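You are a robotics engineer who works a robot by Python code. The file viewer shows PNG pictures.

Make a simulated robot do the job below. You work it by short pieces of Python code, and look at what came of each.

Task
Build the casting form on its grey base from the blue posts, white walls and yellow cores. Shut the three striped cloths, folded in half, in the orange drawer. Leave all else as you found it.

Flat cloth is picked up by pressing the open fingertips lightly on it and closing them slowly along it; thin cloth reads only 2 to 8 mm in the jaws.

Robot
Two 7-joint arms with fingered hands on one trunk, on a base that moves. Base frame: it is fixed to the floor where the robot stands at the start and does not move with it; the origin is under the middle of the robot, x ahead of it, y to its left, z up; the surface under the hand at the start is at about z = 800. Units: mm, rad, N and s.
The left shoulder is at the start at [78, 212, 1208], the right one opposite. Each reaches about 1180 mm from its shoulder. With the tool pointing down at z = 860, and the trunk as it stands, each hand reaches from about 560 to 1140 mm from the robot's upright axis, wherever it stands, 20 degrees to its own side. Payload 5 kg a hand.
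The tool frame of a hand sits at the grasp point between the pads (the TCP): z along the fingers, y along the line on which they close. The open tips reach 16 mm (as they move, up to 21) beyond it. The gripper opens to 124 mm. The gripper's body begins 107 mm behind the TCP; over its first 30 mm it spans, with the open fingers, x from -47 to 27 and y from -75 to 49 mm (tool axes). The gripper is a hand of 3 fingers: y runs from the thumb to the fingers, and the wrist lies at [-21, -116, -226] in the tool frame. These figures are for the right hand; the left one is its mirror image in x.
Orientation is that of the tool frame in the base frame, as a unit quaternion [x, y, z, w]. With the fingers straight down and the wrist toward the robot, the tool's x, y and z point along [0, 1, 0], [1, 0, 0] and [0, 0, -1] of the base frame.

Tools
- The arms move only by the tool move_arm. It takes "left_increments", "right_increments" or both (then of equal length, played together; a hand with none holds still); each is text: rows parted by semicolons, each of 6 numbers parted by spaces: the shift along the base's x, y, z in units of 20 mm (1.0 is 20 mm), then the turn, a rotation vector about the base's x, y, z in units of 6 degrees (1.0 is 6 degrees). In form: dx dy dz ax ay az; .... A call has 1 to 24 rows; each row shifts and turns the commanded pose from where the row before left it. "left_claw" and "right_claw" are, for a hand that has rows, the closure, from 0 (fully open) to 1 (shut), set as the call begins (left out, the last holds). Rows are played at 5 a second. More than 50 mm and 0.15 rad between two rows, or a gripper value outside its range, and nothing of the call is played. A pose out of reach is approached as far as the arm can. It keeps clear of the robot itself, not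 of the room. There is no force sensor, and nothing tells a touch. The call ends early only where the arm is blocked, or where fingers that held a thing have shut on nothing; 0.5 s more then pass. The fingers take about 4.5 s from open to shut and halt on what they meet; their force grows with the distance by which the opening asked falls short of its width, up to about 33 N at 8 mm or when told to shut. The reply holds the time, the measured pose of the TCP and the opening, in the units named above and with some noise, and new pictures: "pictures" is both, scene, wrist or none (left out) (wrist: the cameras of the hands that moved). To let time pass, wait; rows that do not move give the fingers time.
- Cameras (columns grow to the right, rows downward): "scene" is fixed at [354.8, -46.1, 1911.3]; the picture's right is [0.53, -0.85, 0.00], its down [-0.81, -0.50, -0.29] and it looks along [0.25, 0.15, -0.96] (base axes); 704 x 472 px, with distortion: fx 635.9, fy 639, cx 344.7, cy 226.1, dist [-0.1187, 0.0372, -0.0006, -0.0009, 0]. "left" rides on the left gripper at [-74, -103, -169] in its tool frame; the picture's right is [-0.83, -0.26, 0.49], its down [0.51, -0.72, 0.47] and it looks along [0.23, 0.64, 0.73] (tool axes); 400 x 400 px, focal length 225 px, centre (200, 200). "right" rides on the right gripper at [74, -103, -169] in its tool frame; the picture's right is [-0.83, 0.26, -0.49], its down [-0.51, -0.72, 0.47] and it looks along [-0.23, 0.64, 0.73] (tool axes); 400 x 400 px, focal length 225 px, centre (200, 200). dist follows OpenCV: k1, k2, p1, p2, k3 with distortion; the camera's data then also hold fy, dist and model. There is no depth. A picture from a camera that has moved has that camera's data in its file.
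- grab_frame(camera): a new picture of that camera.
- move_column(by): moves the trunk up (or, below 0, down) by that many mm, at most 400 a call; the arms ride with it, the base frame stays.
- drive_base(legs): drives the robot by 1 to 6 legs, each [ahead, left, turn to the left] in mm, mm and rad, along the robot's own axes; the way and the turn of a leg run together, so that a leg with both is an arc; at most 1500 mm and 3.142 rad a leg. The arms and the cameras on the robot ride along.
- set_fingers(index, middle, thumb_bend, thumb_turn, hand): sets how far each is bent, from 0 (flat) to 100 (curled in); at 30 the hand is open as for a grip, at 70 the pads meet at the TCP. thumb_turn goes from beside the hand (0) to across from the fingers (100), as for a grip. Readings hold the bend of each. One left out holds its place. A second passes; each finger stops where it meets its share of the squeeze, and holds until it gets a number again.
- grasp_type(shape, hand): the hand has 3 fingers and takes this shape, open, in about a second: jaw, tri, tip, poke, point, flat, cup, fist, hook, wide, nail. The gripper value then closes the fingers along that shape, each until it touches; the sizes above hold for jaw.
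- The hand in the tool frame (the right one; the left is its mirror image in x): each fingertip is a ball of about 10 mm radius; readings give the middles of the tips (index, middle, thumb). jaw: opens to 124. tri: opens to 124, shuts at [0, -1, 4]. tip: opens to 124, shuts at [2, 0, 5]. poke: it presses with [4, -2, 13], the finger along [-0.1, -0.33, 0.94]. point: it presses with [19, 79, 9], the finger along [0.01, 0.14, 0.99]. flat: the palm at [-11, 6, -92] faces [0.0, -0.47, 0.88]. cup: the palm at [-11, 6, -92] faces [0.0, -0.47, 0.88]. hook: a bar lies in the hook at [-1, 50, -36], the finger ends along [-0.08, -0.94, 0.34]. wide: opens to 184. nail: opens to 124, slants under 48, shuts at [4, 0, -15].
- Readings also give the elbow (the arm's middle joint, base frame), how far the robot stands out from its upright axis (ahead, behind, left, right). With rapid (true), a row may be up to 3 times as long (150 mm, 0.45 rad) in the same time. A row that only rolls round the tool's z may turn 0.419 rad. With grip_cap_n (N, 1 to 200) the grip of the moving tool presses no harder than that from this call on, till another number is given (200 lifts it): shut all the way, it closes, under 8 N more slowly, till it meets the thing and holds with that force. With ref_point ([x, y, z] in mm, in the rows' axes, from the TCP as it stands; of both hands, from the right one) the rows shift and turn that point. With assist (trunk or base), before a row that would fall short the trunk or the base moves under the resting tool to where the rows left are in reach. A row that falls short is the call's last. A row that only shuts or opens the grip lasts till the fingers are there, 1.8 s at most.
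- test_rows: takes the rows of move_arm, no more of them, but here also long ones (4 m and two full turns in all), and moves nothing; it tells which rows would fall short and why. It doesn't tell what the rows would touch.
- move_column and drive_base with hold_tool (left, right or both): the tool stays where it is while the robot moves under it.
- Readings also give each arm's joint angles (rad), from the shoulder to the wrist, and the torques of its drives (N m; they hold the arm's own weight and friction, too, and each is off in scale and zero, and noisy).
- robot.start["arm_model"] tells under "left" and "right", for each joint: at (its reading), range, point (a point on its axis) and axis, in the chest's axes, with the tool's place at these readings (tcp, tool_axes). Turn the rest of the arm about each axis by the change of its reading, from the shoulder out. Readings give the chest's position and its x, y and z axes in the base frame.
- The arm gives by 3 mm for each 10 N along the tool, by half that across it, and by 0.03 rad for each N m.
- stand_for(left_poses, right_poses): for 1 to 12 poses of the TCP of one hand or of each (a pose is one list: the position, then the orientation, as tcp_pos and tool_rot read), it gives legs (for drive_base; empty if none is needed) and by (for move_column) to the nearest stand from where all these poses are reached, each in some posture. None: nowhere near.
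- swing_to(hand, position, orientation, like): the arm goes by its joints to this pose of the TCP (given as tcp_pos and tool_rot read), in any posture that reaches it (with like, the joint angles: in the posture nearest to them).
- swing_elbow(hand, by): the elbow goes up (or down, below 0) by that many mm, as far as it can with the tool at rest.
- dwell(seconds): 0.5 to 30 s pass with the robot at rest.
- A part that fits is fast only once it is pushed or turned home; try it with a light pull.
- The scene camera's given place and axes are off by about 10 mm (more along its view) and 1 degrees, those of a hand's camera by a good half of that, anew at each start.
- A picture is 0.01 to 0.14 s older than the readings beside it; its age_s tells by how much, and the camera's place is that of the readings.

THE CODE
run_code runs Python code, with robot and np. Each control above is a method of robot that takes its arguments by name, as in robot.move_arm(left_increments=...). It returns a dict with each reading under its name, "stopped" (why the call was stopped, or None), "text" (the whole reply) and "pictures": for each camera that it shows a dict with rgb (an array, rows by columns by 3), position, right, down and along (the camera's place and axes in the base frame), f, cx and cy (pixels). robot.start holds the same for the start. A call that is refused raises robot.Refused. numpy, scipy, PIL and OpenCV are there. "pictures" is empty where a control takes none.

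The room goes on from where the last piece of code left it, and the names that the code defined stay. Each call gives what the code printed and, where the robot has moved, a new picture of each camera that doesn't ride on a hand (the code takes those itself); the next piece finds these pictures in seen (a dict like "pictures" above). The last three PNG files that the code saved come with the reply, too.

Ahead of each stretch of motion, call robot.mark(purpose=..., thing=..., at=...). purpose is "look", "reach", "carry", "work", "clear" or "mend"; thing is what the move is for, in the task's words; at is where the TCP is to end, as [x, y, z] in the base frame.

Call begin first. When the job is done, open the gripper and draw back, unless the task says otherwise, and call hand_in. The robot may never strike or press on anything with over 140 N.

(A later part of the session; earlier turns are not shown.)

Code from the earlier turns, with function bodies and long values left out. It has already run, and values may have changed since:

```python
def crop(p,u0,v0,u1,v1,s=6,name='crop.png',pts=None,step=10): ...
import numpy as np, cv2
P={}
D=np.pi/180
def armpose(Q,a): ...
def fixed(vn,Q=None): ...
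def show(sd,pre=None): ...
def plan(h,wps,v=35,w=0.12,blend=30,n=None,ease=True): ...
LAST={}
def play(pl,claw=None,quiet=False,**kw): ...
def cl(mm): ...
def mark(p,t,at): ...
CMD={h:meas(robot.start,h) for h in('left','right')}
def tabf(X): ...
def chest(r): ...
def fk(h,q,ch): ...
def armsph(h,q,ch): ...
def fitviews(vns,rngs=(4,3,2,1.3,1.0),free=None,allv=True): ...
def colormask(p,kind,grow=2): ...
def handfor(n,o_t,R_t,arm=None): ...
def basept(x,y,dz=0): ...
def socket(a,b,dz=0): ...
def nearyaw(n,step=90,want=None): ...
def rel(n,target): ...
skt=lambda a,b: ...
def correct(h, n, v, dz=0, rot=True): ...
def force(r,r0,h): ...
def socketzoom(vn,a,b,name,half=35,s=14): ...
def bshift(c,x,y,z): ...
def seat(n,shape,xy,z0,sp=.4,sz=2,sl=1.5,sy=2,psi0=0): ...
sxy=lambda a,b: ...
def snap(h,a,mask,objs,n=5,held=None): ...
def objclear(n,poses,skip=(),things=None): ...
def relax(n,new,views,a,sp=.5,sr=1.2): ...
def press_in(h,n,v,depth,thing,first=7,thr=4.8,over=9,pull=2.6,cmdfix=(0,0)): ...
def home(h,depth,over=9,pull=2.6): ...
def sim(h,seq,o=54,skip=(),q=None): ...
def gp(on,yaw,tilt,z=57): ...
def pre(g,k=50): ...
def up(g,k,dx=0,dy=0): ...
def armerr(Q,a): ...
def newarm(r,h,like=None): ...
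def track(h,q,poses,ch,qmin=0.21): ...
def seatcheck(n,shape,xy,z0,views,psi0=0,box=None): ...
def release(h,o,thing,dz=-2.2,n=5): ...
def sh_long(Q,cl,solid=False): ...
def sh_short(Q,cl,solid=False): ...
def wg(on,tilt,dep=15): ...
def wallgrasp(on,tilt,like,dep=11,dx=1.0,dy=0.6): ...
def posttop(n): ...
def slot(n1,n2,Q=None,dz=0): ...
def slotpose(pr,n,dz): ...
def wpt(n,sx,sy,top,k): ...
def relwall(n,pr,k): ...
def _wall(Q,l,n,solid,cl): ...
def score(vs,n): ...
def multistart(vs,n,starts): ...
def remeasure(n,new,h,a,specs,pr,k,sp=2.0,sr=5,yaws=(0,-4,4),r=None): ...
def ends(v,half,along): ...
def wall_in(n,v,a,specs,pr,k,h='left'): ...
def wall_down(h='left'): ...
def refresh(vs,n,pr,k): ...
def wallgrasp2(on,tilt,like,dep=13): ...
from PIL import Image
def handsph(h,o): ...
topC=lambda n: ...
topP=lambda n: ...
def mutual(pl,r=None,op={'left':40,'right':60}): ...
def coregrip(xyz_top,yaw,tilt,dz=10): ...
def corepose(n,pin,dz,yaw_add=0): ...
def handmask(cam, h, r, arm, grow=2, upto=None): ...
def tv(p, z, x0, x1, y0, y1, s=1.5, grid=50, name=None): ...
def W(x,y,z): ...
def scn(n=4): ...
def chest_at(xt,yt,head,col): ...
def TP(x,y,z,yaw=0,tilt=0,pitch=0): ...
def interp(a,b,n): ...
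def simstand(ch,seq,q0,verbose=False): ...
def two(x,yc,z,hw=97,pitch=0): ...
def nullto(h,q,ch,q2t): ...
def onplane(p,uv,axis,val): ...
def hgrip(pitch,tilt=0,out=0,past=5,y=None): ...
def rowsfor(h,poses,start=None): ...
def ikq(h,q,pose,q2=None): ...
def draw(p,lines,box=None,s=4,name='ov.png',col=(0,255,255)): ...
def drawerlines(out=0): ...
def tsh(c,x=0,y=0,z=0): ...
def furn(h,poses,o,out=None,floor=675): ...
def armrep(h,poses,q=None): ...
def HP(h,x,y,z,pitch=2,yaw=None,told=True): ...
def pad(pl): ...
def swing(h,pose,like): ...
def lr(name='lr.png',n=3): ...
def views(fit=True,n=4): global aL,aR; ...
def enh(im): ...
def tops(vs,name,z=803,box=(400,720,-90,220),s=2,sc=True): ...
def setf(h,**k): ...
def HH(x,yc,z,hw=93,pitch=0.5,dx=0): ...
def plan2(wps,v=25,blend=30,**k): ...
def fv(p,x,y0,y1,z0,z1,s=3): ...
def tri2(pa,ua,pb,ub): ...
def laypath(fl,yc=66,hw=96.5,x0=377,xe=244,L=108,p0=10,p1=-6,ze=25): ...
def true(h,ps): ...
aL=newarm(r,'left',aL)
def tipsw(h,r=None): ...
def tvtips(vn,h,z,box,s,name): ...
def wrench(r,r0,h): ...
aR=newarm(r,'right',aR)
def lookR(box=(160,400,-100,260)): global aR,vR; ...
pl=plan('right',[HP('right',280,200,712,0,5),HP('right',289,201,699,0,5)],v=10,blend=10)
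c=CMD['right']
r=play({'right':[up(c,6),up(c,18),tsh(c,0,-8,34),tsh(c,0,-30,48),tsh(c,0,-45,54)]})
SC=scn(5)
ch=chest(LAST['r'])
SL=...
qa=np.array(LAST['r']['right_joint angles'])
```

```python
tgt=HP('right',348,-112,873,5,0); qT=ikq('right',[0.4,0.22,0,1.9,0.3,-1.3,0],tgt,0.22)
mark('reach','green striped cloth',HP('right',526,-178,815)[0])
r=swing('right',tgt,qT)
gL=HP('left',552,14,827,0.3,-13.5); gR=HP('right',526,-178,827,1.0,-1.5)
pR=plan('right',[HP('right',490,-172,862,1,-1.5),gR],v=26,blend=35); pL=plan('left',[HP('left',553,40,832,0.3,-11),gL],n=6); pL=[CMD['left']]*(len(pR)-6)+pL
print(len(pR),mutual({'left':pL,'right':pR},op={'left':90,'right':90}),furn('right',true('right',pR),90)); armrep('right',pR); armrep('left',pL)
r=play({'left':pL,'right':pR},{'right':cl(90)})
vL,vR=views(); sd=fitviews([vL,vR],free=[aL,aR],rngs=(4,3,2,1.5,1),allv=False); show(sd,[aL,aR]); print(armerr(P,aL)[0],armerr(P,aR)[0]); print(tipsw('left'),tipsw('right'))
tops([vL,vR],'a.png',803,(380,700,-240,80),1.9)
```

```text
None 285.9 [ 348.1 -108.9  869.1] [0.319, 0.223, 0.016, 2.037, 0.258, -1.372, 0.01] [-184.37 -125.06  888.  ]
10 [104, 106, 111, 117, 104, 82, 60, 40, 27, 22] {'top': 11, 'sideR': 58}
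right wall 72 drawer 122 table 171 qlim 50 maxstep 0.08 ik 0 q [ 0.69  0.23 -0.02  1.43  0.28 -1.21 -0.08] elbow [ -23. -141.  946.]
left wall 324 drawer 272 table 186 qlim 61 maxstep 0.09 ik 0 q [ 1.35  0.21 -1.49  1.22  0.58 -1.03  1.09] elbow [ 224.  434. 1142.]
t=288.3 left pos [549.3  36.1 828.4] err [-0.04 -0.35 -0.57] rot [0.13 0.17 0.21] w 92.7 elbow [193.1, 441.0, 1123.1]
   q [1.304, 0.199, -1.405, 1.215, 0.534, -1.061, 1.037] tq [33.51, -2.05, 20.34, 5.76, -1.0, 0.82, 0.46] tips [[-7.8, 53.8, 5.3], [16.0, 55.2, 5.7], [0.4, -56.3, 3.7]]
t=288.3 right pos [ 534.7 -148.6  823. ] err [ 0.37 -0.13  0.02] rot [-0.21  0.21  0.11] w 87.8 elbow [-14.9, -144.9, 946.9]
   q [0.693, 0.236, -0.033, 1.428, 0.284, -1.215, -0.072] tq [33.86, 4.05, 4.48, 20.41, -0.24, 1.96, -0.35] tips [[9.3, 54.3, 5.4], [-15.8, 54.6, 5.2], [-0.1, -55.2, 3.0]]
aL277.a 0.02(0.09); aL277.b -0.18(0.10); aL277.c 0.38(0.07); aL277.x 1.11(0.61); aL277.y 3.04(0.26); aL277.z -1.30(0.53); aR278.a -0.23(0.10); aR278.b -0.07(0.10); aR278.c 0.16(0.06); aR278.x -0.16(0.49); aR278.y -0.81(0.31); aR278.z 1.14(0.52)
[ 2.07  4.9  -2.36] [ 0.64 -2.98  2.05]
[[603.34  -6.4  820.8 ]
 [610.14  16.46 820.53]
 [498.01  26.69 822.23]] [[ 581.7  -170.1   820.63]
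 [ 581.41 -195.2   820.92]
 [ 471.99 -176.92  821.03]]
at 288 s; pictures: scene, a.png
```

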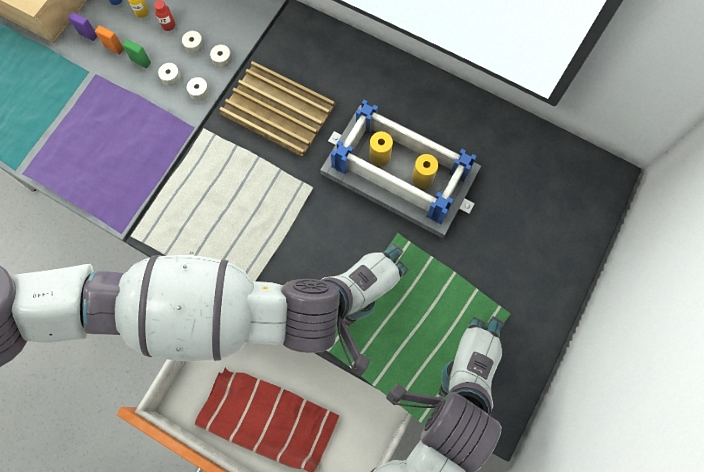

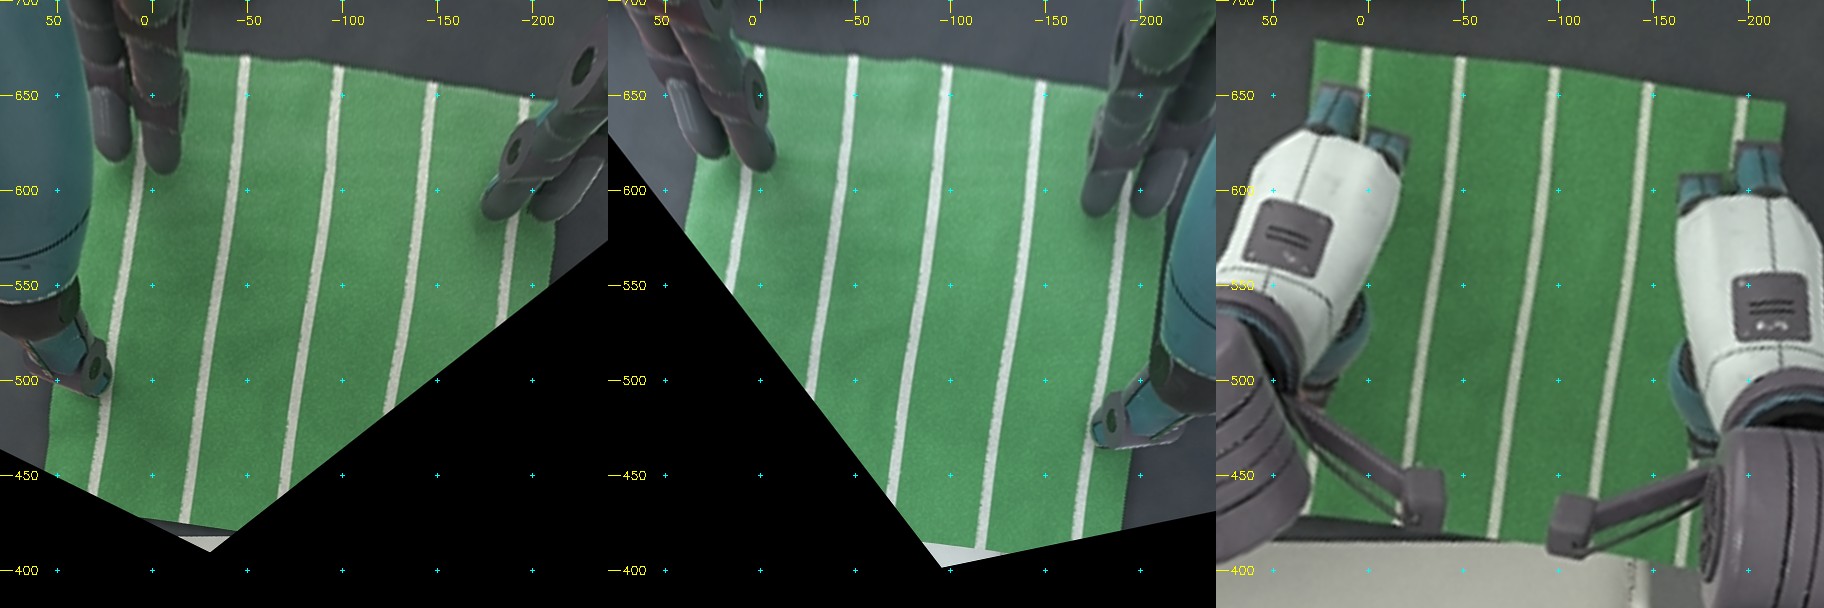

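```python
r0=LAST['r']
gL=HP('left',556.5,13,827,0.55,-13.5); gR=HP('right',530,-178.5,827,1.0,-1.5)
gL=(np.r_[gL[0][:2],813.2],gL[1]); gR=(np.r_[gR[0][:2],809.7],gR[1])
mark('work','green striped cloth',gR[0])
r=play({'left':[up(gL,k) for k in(9,4,1,0)],'right':[up(gR,k) for k in(8,4,1,0)]},grip_cap_n=30)
for h in('left','right'): print(force(r,r0,h),wrench(r,r0,h))
```

```text
t=289.5 left pos [551.4  36.  816.4] err [-1.69  0.15  3.2 ] rot [-0.03  0.33 -0.17] w 87.5 elbow [190.0, 435.9, 1117.9]
   q [1.29, 0.19, -1.403, 1.18, 0.532, -1.025, 1.019] tq [30.13, -1.37, 15.99, 3.68, -0.78, 0.41, 0.3] tips [[-7.7, 47.7, 5.7], [15.3, 52.4, 4.8], [1.1, -52.1, 4.4]]
t=289.5 right pos [ 537.6 -148.5  813.8] err [-0.01  0.35  4.1 ] rot [-0.27  0.18  0.15] w 90.4 elbow [-13.0, -144.1, 948.1]
   q [0.698, 0.234, -0.037, 1.396, 0.283, -1.194, -0.077] tq [27.99, 4.99, 3.88, 15.15, -0.38, 0.36, -0.24] tips [[9.3, 54.3, 5.4], [-15.8, 54.6, 5.2], [-0.8, -54.8, 4.1]]
[ 2.31 -1.04 -7.15] [ 2.94 -2.23 -7.81  0.49  0.26  0.07]
[ 0.7  -1.79 -8.58] [ 2.63 -2.25 -7.63  0.65  1.3   0.2 ]
at 289 s; pictures: scene
```

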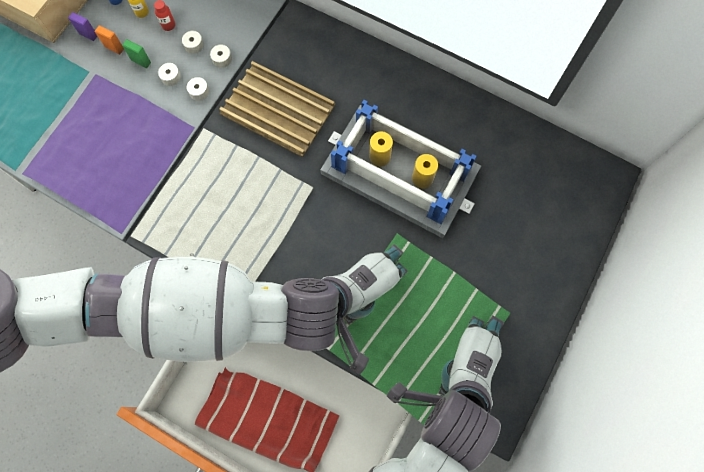

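```python
def setboth(b):
    try:
        r=robot.set_fingers(index=b,middle=b,thumb_bend=b,hand='both'); LAST['r']=r
        print(r['time_s'],r['stopped'],r['left_bend'],r['right_bend'],r['left_fingertips'],r['right_fingertips'],r['left_tcp_pos'],r['right_tcp_pos'])
    except robot.Refused as e:
        print('refused',str(e)[:200])
        for h in('left','right'): r=setf(h,index=b,middle=b,thumb_bend=b)
    return r
r=setboth(52)
vL,vR=views(); tops([vL,vR],'a.png',803,(380,700,-240,80),1.9); lr()
```

```text
refused name a hand and at least one of index, middle, thumb_bend, thumb_turn, and nothing else
setf 290.8 None [52.0, 53.0, 49.0, 100.0] [[-9.2, 37.0, 5.7], [15.0, 37.3, 4.3], [-0.7, -45.0, 3.3]] [551.5, 36.2, 816.4] 67.3
setf 291.7 None [52.0, 51.0, 48.0, 99.0] [[8.5, 38.1, 5.4], [-15.1, 38.7, 4.5], [0.6, -46.2, 3.3]] [536.3, -148.5, 814.1] 68.6
at 292 s; pictures: scene, a.png, lr.png
```

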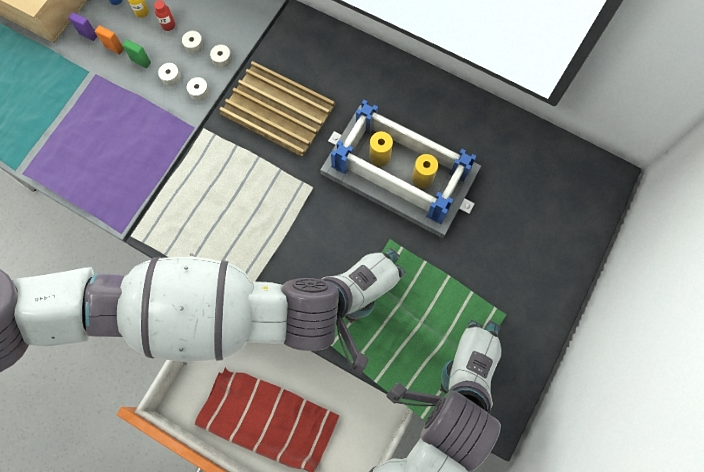

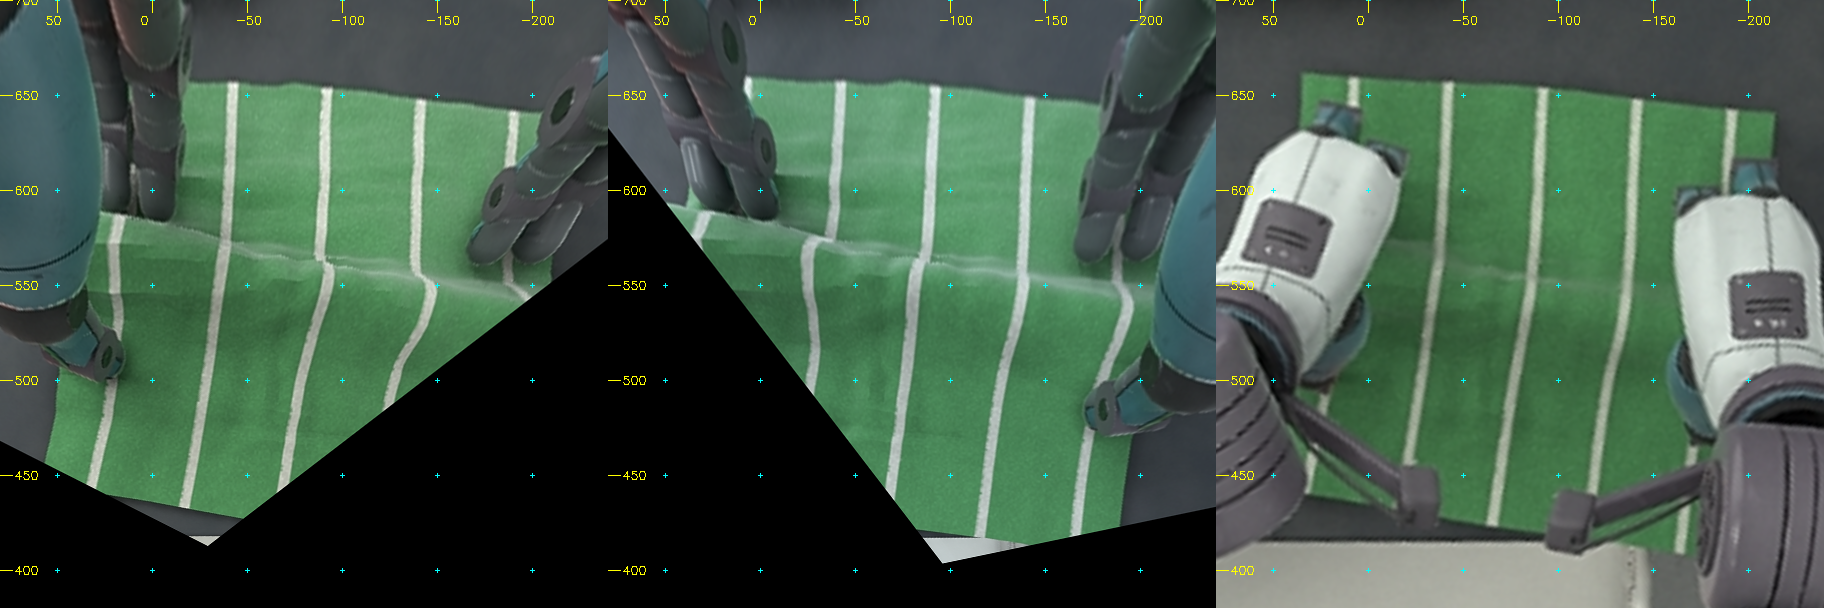

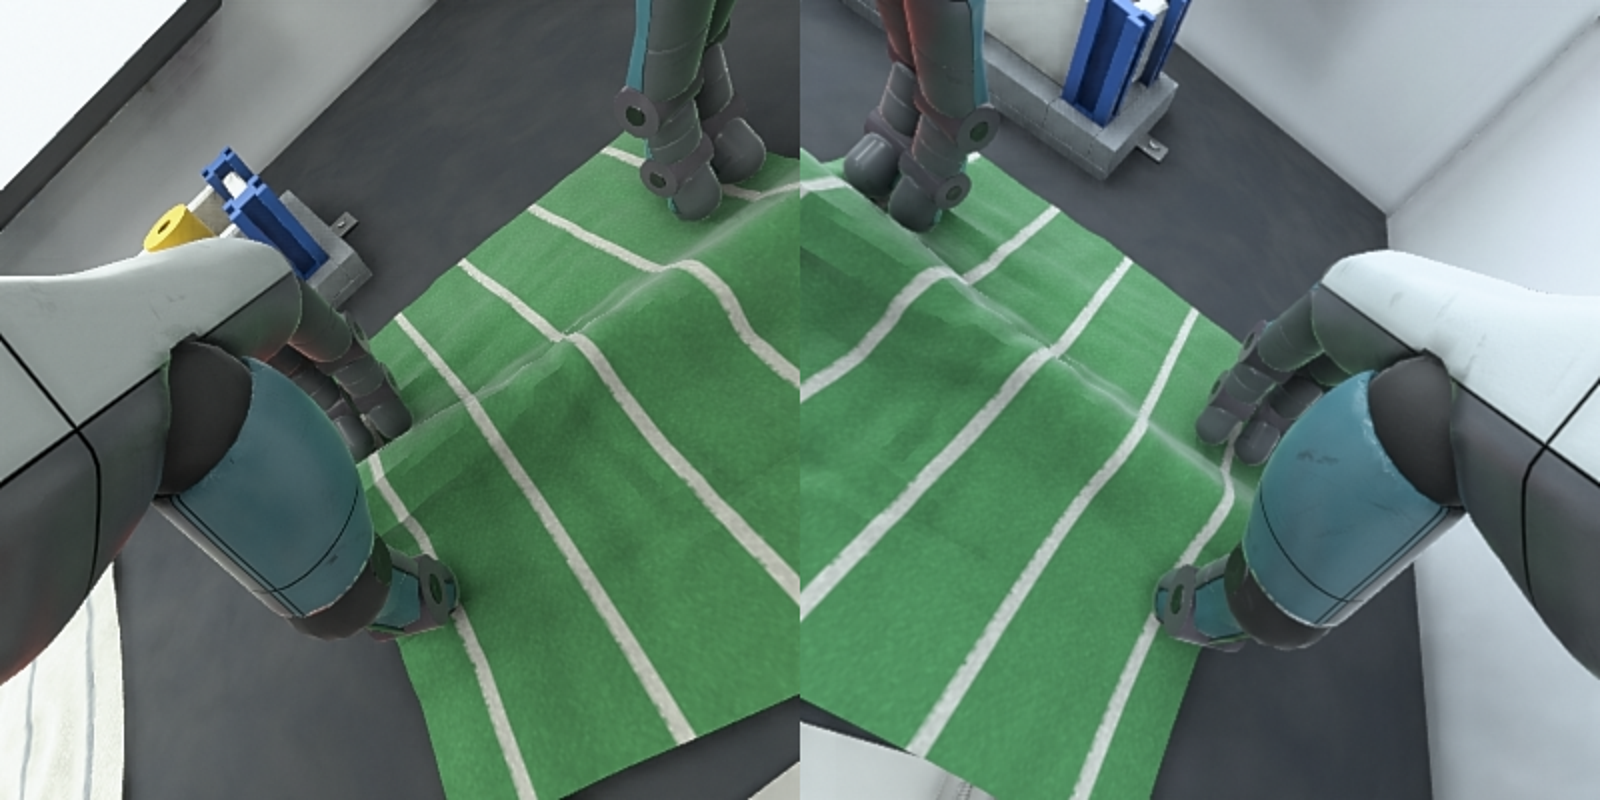

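```python
for h in('left','right'): r=setf(h,index=62,middle=62,thumb_bend=65)
vL,vR=views(); tops([vL,vR],'a.png',803,(380,700,-240,80),1.9); lr(); print(tipsw('left'),tipsw('right'))
```

```text
setf 293.0 None [63.0, 63.0, 64.0, 100.0] [[-8.8, 21.7, 5.0], [15.8, 20.7, 4.0], [-5.2, -12.1, 2.2]] [552.7, 36.0, 815.8] 18.8
setf 294.3 None [64.0, 63.0, 65.0, 100.0] [[8.8, 19.7, 3.7], [-14.9, 21.2, 3.6], [4.2, -9.8, 1.8]] [537.9, -149.4, 812.9] 15.2
[[575.47  -2.74 808.97]
 [580.09  20.23 810.39]
 [535.33  15.51 810.19]] [[ 550.25 -170.75  811.67]
 [ 551.19 -194.48  811.96]
 [ 520.61 -174.65  812.89]]
at 295 s; pictures: scene, a.png, lr.png
```

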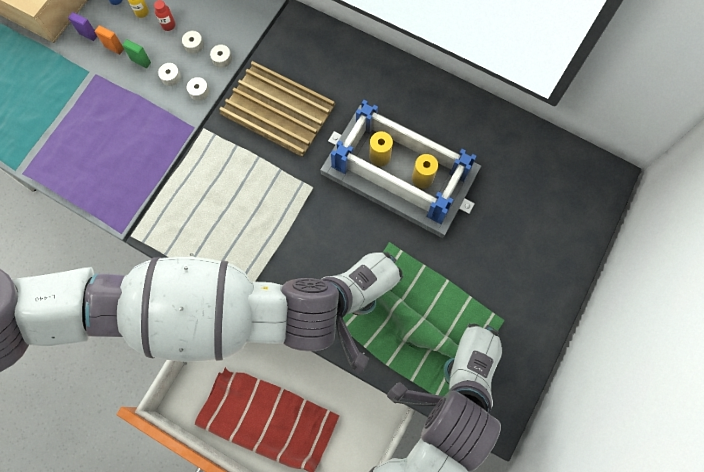

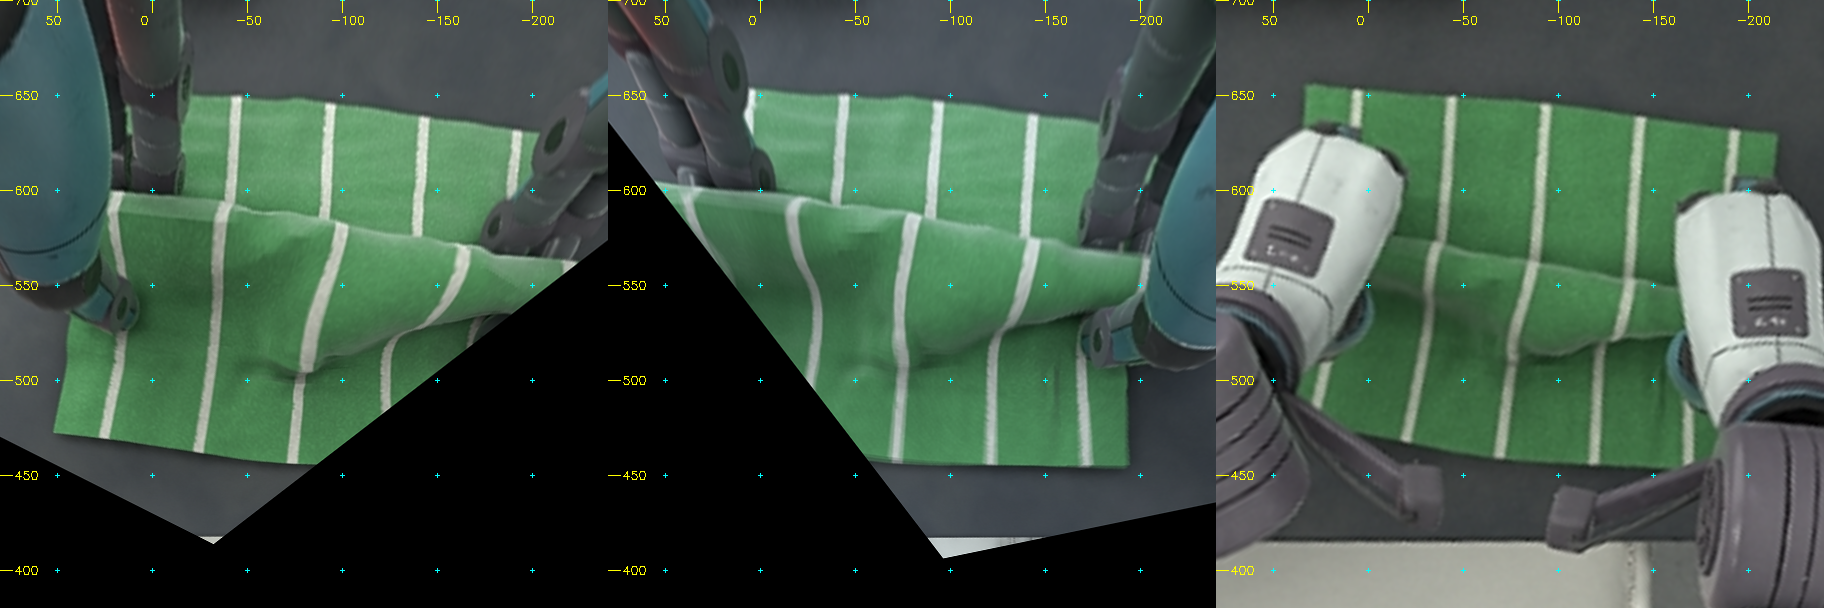

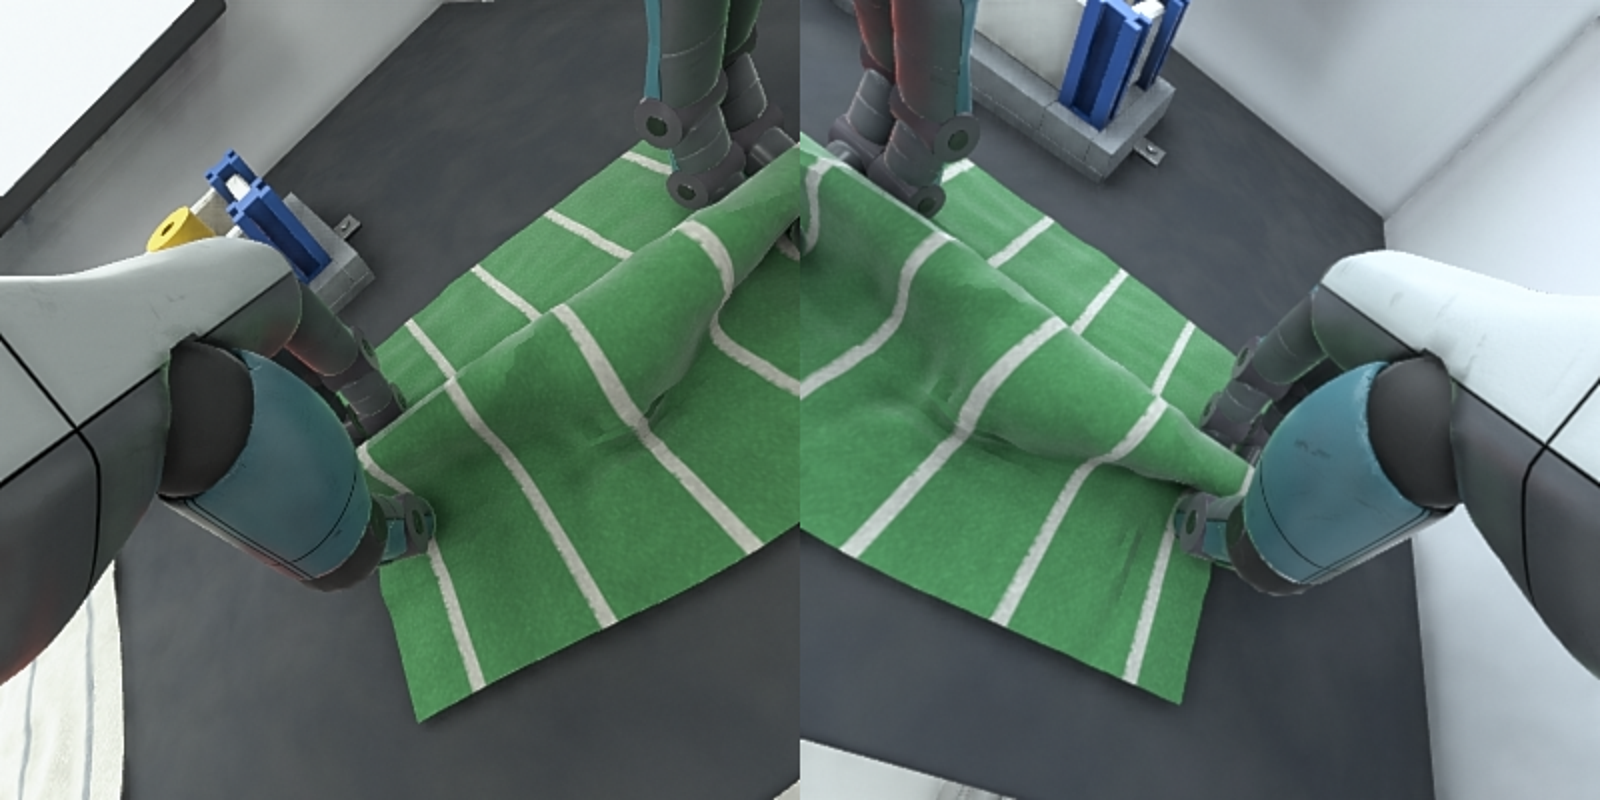

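```python
gL=up(CMD['left'],5.0); gR=up(CMD['right'],5.5)
r=play({'left':[gL],'right':[gR]},quiet=True)
r=play({'left':[gL]*2,'right':[gR]*2},{'left':1.0,'right':1.0},grip_cap_n=14)
vL,vR=views(); tops([vL,vR],'a.png',803,(380,700,-240,80),1.9); lr(); print(tipsw('left'),tipsw('right'))
```

```text
t=298.9 left pos [552.8  35.9 818.6] err [-0.29  0.05  0.4 ] rot [-0.06  0.01 -0.17] w 0.0 elbow [190.2, 437.8, 1117.9]
   q [1.292, 0.194, -1.401, 1.19, 0.525, -1.028, 1.025] tq [32.02, -1.03, 17.56, 5.26, -0.68, 0.18, 0.29] tips [[-10.7, 6.0, 5.6], [14.9, 5.1, 6.0], [-0.2, -13.0, 7.1]]
t=298.9 right pos [ 537.2 -148.3  815.3] err [-0.41  0.55  0.1 ] rot [-0.19 -0.23  0.15] w 0.0 elbow [-14.1, -144.0, 947.2]
   q [0.695, 0.234, -0.037, 1.407, 0.283, -1.194, -0.075] tq [32.28, 5.77, 5.24, 18.22, -0.88, 1.42, -0.27] tips [[8.5, 8.3, 6.2], [-14.5, 7.5, 6.9], [-0.3, -11.0, 4.4]]
[[559.56   1.23 810.71]
 [564.74  26.32 810.27]
 [543.6   15.92 809.02]] [[ 538.25 -169.65  811.3 ]
 [ 536.92 -192.63  810.66]
 [ 518.71 -177.99  812.72]]
at 299 s; pictures: scene, a.png, lr.png
```

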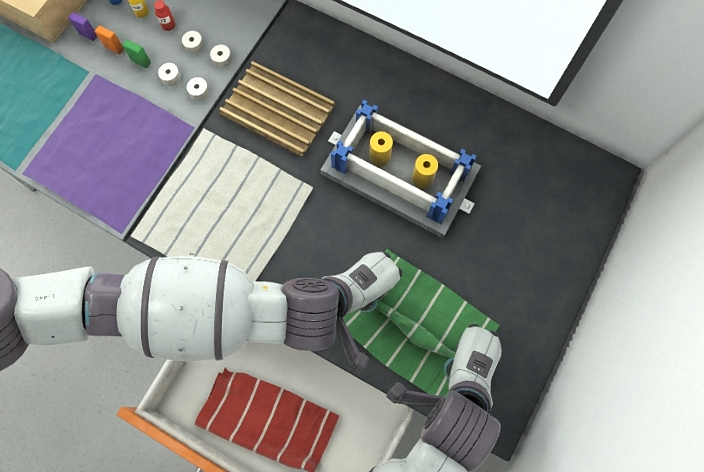

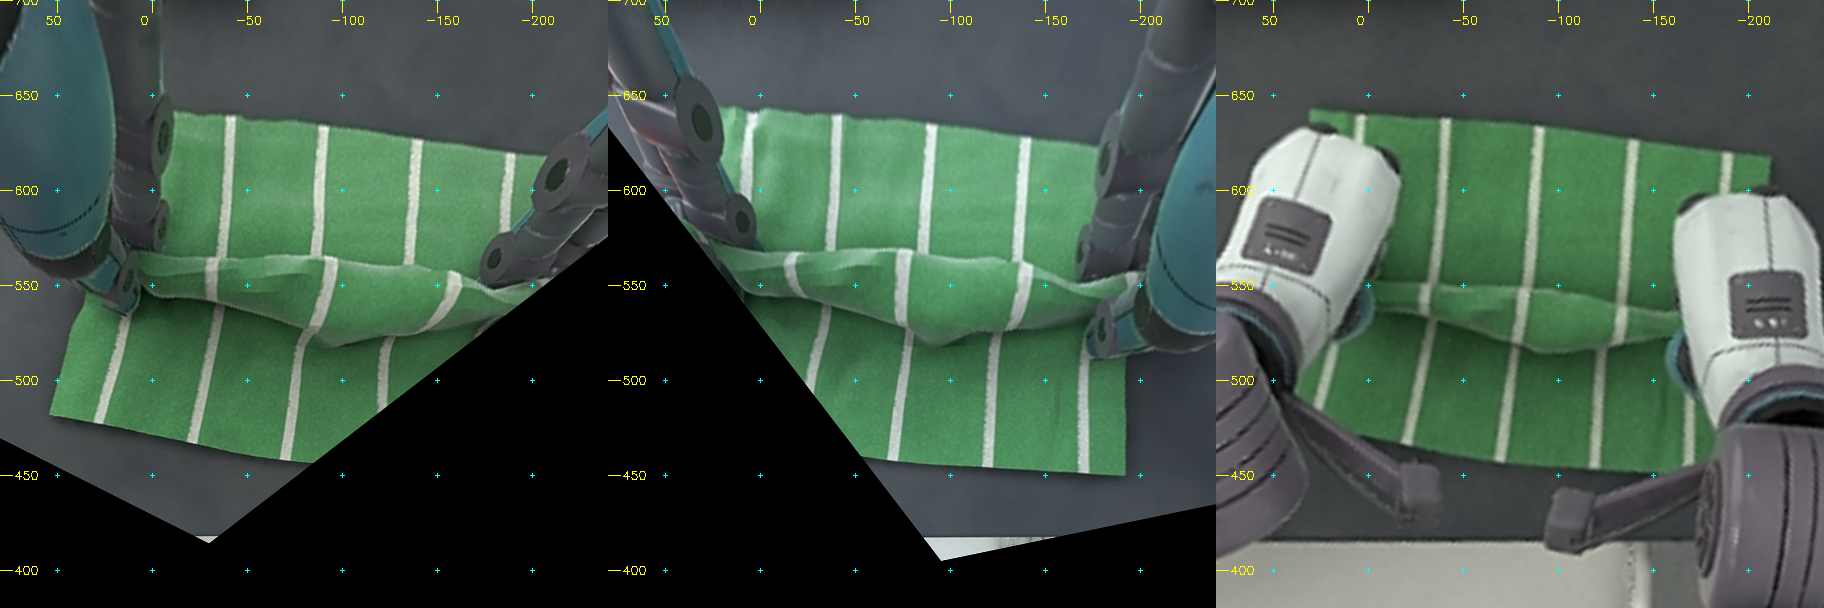

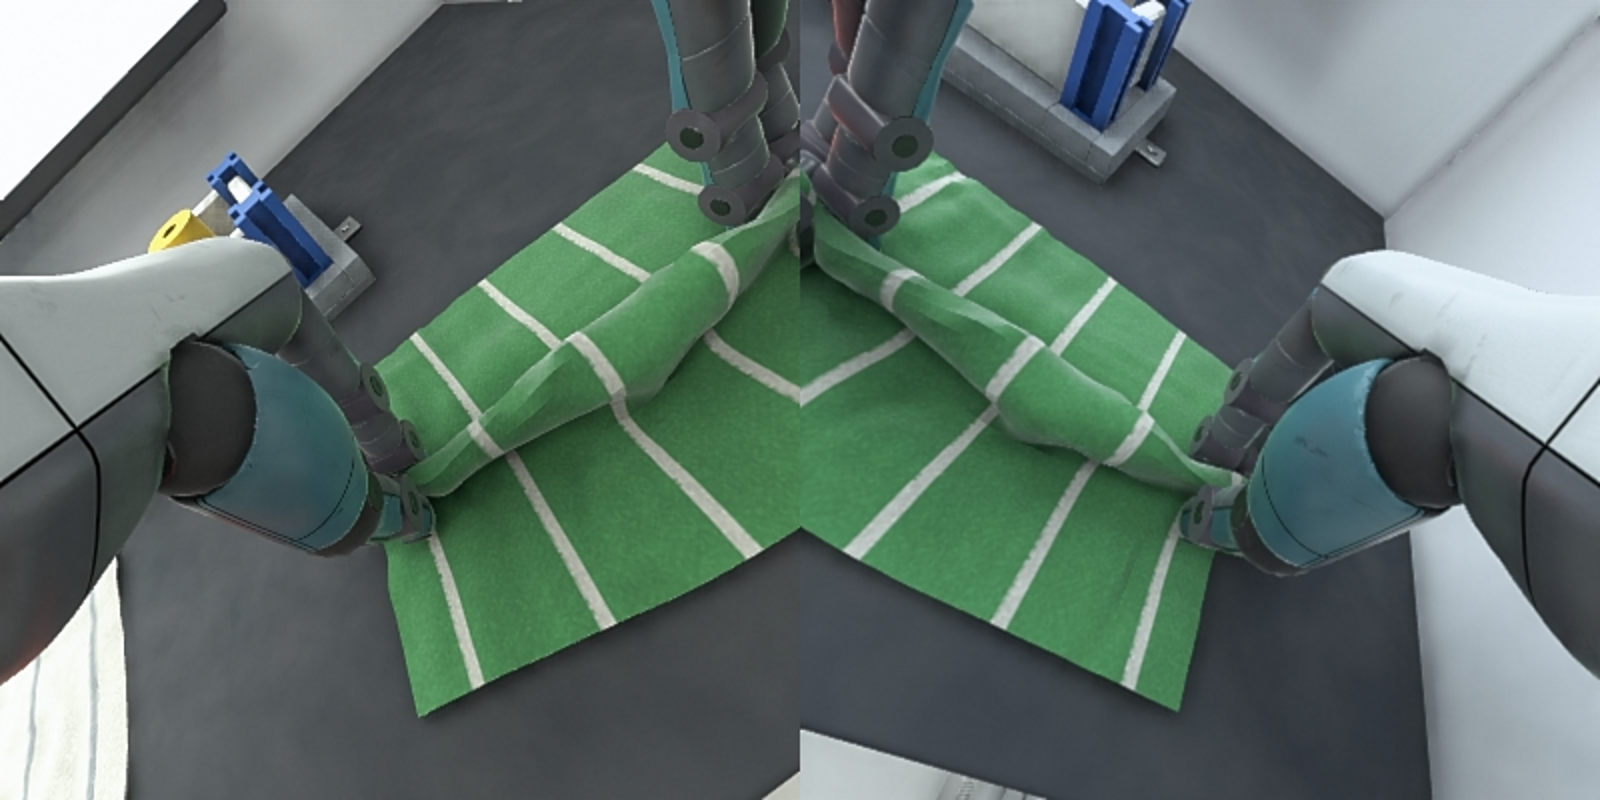

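```python
def HH2(x,yc,z,hw=97,pitch=0.7,rot=0):
    u=np.array([-np.sin(rot*D),np.cos(rot*D)])
    return {'left':HP('left',x+u[0]*hw,yc+u[1]*hw,z,pitch,rot-6),'right':HP('right',x-u[0]*hw,yc-u[1]*hw,z,pitch,rot+6)}
print([tabf(true(h,[CMD[h]])[0][0]) for h in('left','right')])
def fwdpath(fl,yc,x0,xe,L,ze,hw=97,p0=8,p1=-1):
    k=(xe-x0)/135; s=L/108
    pts=[(0,L+10),(20,L-3),(45,L-14*s),(70,L-28*s),(95,L-46*s),(118,ze+13),(135,ze)]
    return [HH2(x0+dx*k,yc,fl+z,hw,p0+(p1-p0)*dx/135) for dx,z in pts]
FP=fwdpath(688,76,222,344,100,22)
pl=plan2([HH2(543,-80,860,96.8,0.7,-7),HH2(520,-55,920,97,1,-5),HH2(440,10,935,97,4,-2),HH2(330,66,895,97,8,0),HH2(240,76,835,97,10,0),FP[0]],v=24,blend=40)
sv=dict(CMD)
for h in CMD: CMD[h]=pl[h][-1]
pl2=plan2(FP[1:],v=14,blend=8)
CMD.update(sv)
for h in('left','right'):
    print(len(pl[h]),len(pl2[h]),furn(h,true(h,pl[h][2:]),0,floor=678),furn(h,true(h,pl2[h]),0,floor=678),furn(h,true(h,pl2[h][-1:]),26,floor=678)); armrep(h,pl[h]); armrep(h,pl[h]+pl2[h])
print(mutual({h:pl[h]+pl2[h] for h in pl},op={'left':5,'right':5}))
print([tabf(p_[0]).round().astype(int).tolist() for p_ in pl['right']])
print(robot.test_rows(left_increments=rowsfor('left',pl['left'][1::2]),right_increments=rowsfor('right',pl['right'][1::2]))['text'][:200])
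```

```text
[array([556.5 ,  13.  , 815.84]), array([ 530.  , -178.5 ,  817.25])]
23 13 {'top': 53, 'front': 34} {'top': 15, 'front': 35, 'floor': 17} {'top': 14, 'floor': 17}
left wall 325 drawer 176 table 190 qlim 30 maxstep 0.08 ik 0 q [ 1.11  0.65 -1.73  2.18 -0.01 -1.51  1.69] elbow [ 118.  641. 1085.]
left wall 325 drawer 108 table 168 qlim 30 maxstep 0.08 ik 0 q [ 1.16  0.58 -1.68  1.78  0.26 -1.17  1.55] elbow [ 144.  609. 1093.]
23 13 {'top': 53, 'front': 34} {'top': 15, 'front': 35, 'floor': 17} {'top': 14, 'floor': 17}
right wall 72 drawer 125 table 172 qlim 28 maxstep 0.07 ik 0 q [-0.03  0.21 -0.1   2.21  0.18 -1.13  0.02] elbow [-347. -101.  889.]
right wall 72 drawer 68 table 164 qlim 28 maxstep 0.07 ik 0 q [ 0.28  0.21 -0.2   1.77  0.19 -1.14  0.05] elbow [-201. -109.  882.]
[23, 23, 23, 23, 23, 23, 23, 23, 23, 23, 24, 24, 25, 25, 26, 27, 28, 28, 28, 28, 28, 28, 28, 27, 27, 27, 26, 26, 25, 25, 24, 24, 23, 23, 22, 22]
[[530, -175, 825], [530, -173, 845], [527, -168, 867], [521, -161, 887], [513, -152, 905], [499, -139, 917], [484, -125, 923], [467, -111, 927], [450, -97, 929], [432, -84, 928], [413, -72, 924], [395, -62, 917], [376, -52, 910], [358, -43, 903], [339, -35, 895], [320, -29, 885], [301, -25, 874], [283, -23, 862], [265, -21, 849], [247, -19, 836], [233, -18, 819], [225, -18, 804], [222, -18, 796]]
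every row is in reach
left fingertips at the last pose, as now bent (base frame): [[221.0, 169.0, 803.0], [223.0, 195.0, 803.0], [203.0, 180.0, 800.0]]
right fingertips at the last pose, as now bent (
at 299 s; pictures: scene
```

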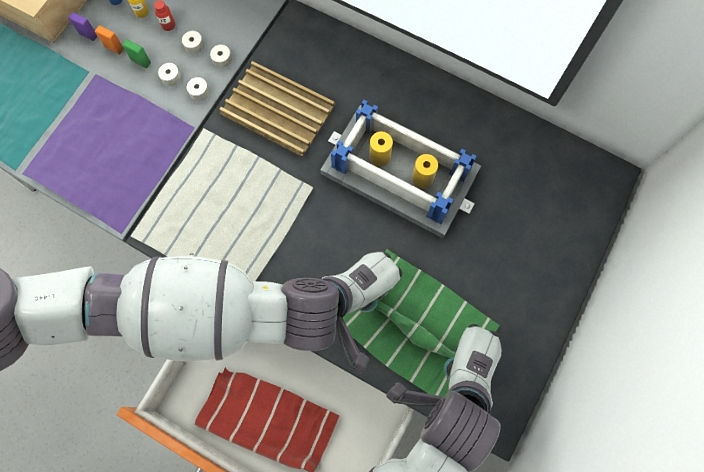

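```python
pl=plan2([HH2(543,-80,860,96.8,0.7,-7),HH2(520,-55,920,97,1,-5),HH2(440,10,935,97,4,-2),HH2(330,66,900,97,8,0),HH2(238,76,848,97,10,0),HH2(222,76,812,97,8,0)],v=24,blend=40)
mark('carry','green striped cloth',FP[-1]['right'][0])
r=play(pl); lr()
vL,vR=views()
A_=crop(fixed(vL),180,90,400,320,4,None); B_=crop(fixed(vR),0,90,220,320,4,None); Image.fromarray(np.hstack([A_,B_]).astype(np.uint8)).save('a.png')
```

```text
t=303.8 left pos [210.4 178.5 812.9] err [-0.63 -0.46 -1.46] rot [-0.19 -0.02  0.01] w 0.0 elbow [57.0, 651.9, 1058.1]
   q [0.998, 0.66, -1.588, 2.206, -0.042, -1.525, 1.578] tq [18.03, 5.6, 15.88, 8.34, -1.36, -0.27, 0.31] tips [[-9.6, 4.9, 6.5], [16.1, 5.2, 5.2], [-0.2, -13.0, 7.1]]
t=303.8 right pos [221.9  -6.5 808.2] err [-0.23  0.42 -1.75] rot [-0.45 -0.24 -0.13] w 0.0 elbow [-335.9, -137.9, 892.1]
   q [-0.019, 0.257, -0.126, 2.238, 0.162, -1.147, 0.08] tq [6.89, 3.39, 5.6, 21.11, -1.19, 1.86, -0.29] tips [[8.5, 8.3, 6.2], [-14.5, 7.5, 6.9], [0.3, -11.3, 3.9]]
at 304 s; pictures: scene, lr.png, a.png
```

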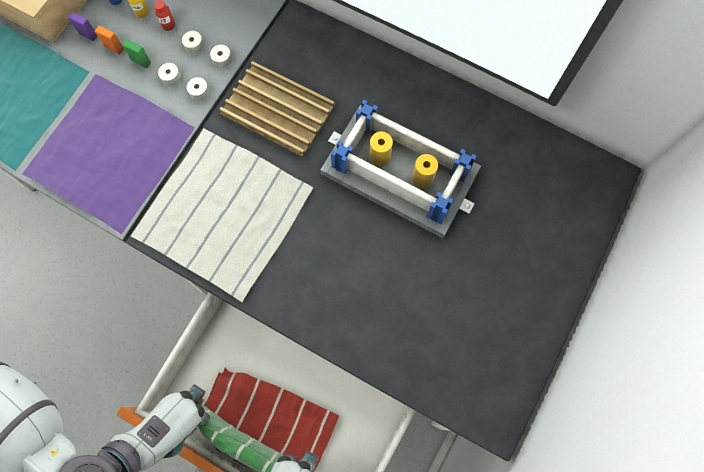

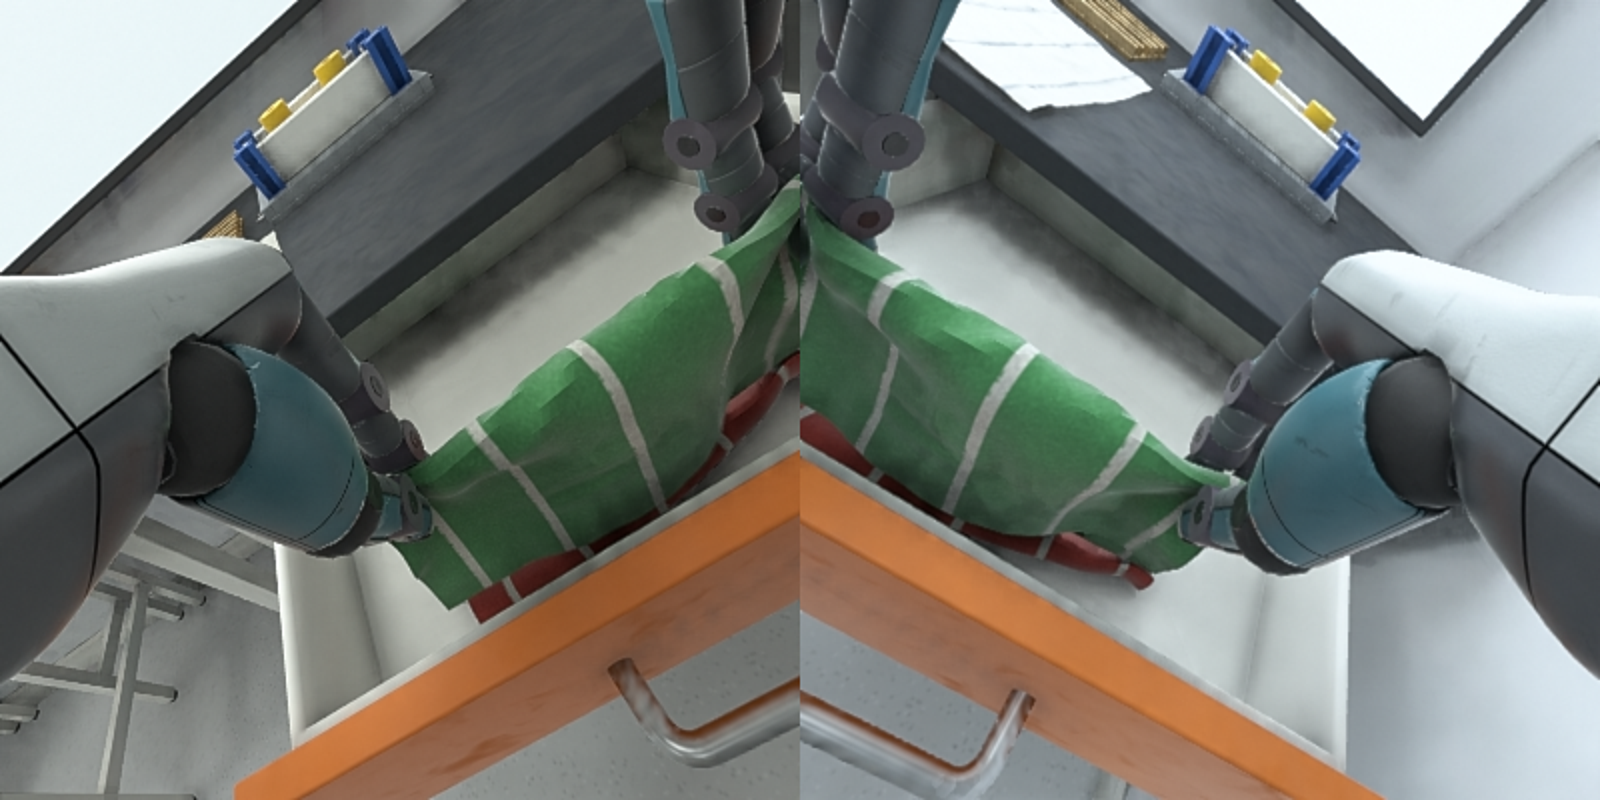

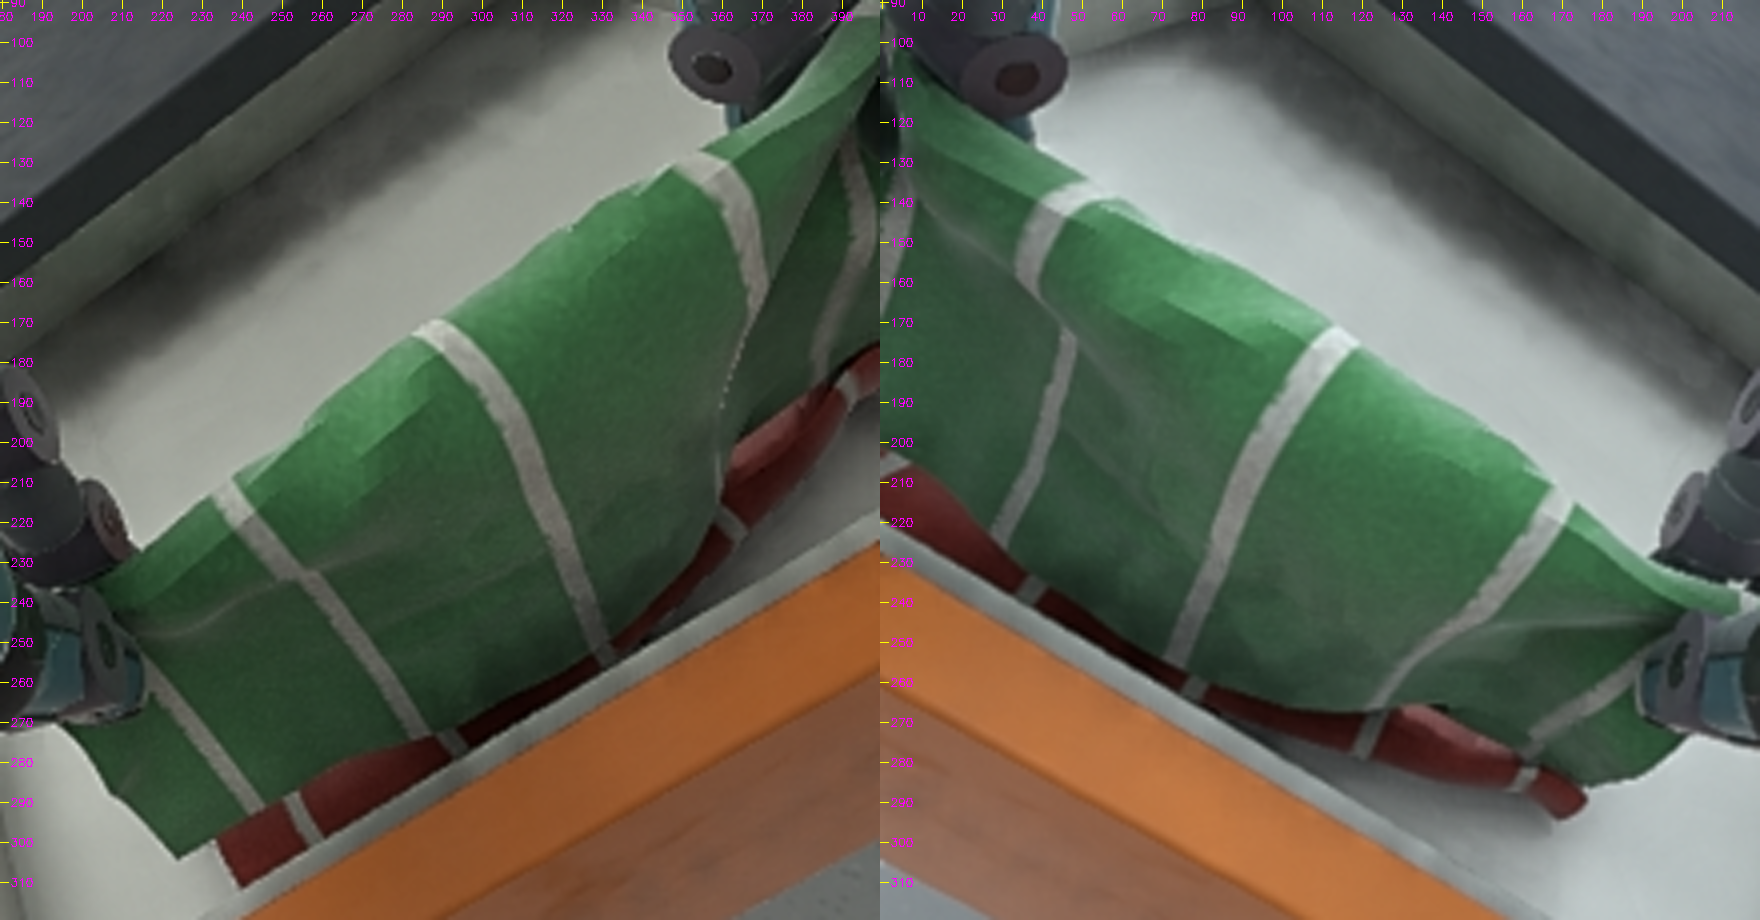

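```python
sd=fitviews([vL,vR],free=[aL,aR],rngs=(3,2,1.5,1),allv=False); print(tabf(armpose(P,aL)[0]),tabf(armpose(P,aR)[0]))
pl_,pr_=fixed(vL),fixed(vR)
for ua,ub in(((285,273),(30,223)),((331,254),(73,257)),((385,186),(163,277)),((360,218),(123,270)),((392,184),(161,283)),((292,274),(38,235))): print(tri2(pl_,ua,pr_,ub))
```

```text
[218.33 171.5  812.08] [221.11 -21.11 811.82]
(array([195.7, 123.6, 723.7]), 2.2)
(array([194.3,  73.7, 710.2]), 3.0)
(array([235.6, -25.9, 695.3]), 5.3)
(array([215.5,  22.3, 699.4]), 2.6)
(array([223.3, -23.9, 708.6]), 0.1)
(array([202.7, 118.6, 694.6]), 1.1)
at 304 s; pictures: none, as the robot has not moved
```

```python
FP=fwdpath(688,76,222,346,104,23)
pl2=plan2(FP[1:],v=14,blend=8)
for h in('left','right'): print(furn(h,true(h,pl2[h]),0,floor=678),furn(h,true(h,pl2[h][-1:]),26,floor=678))
r=play(pl2); lr()
vL,vR=views(); tops([vL,vR],'a.png',692,(165,410,-100,240),1.8)
```

```text
{'top': 13, 'front': 42, 'floor': 18} {'top': 12, 'floor': 18}
{'top': 13, 'front': 42, 'floor': 18} {'top': 12, 'floor': 18}
t=307.1 left pos [337.9 185.4 711. ] err [ 0.07 -0.97 -0.82] rot [-0.22 -0.24  0.12] w 0.0 elbow [90.0, 616.9, 1064.0]
   q [1.063, 0.579, -1.545, 1.768, 0.215, -1.187, 1.459] tq [23.49, 5.45, 19.05, 6.74, -1.28, -0.25, 0.32] tips [[-9.6, 4.9, 6.5], [16.1, 6.1, 4.5], [-0.2, -13.0, 7.1]]
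t=307.1 right pos [347.4   0.8 706.3] err [ 0.77  0.96 -1.08] rot [-0.25 -0.33 -0.02] w 0.0 elbow [-194.0, -123.0, 882.0]
   q [0.286, 0.218, -0.218, 1.772, 0.182, -1.127, 0.07] tq [18.99, 3.56, 6.19, 19.4, -1.03, 1.71, -0.51] tips [[8.5, 8.3, 6.2], [-14.5, 7.5, 6.9], [-0.2, -12.2, 5.2]]
at 307 s; pictures: scene, lr.png, a.png
```

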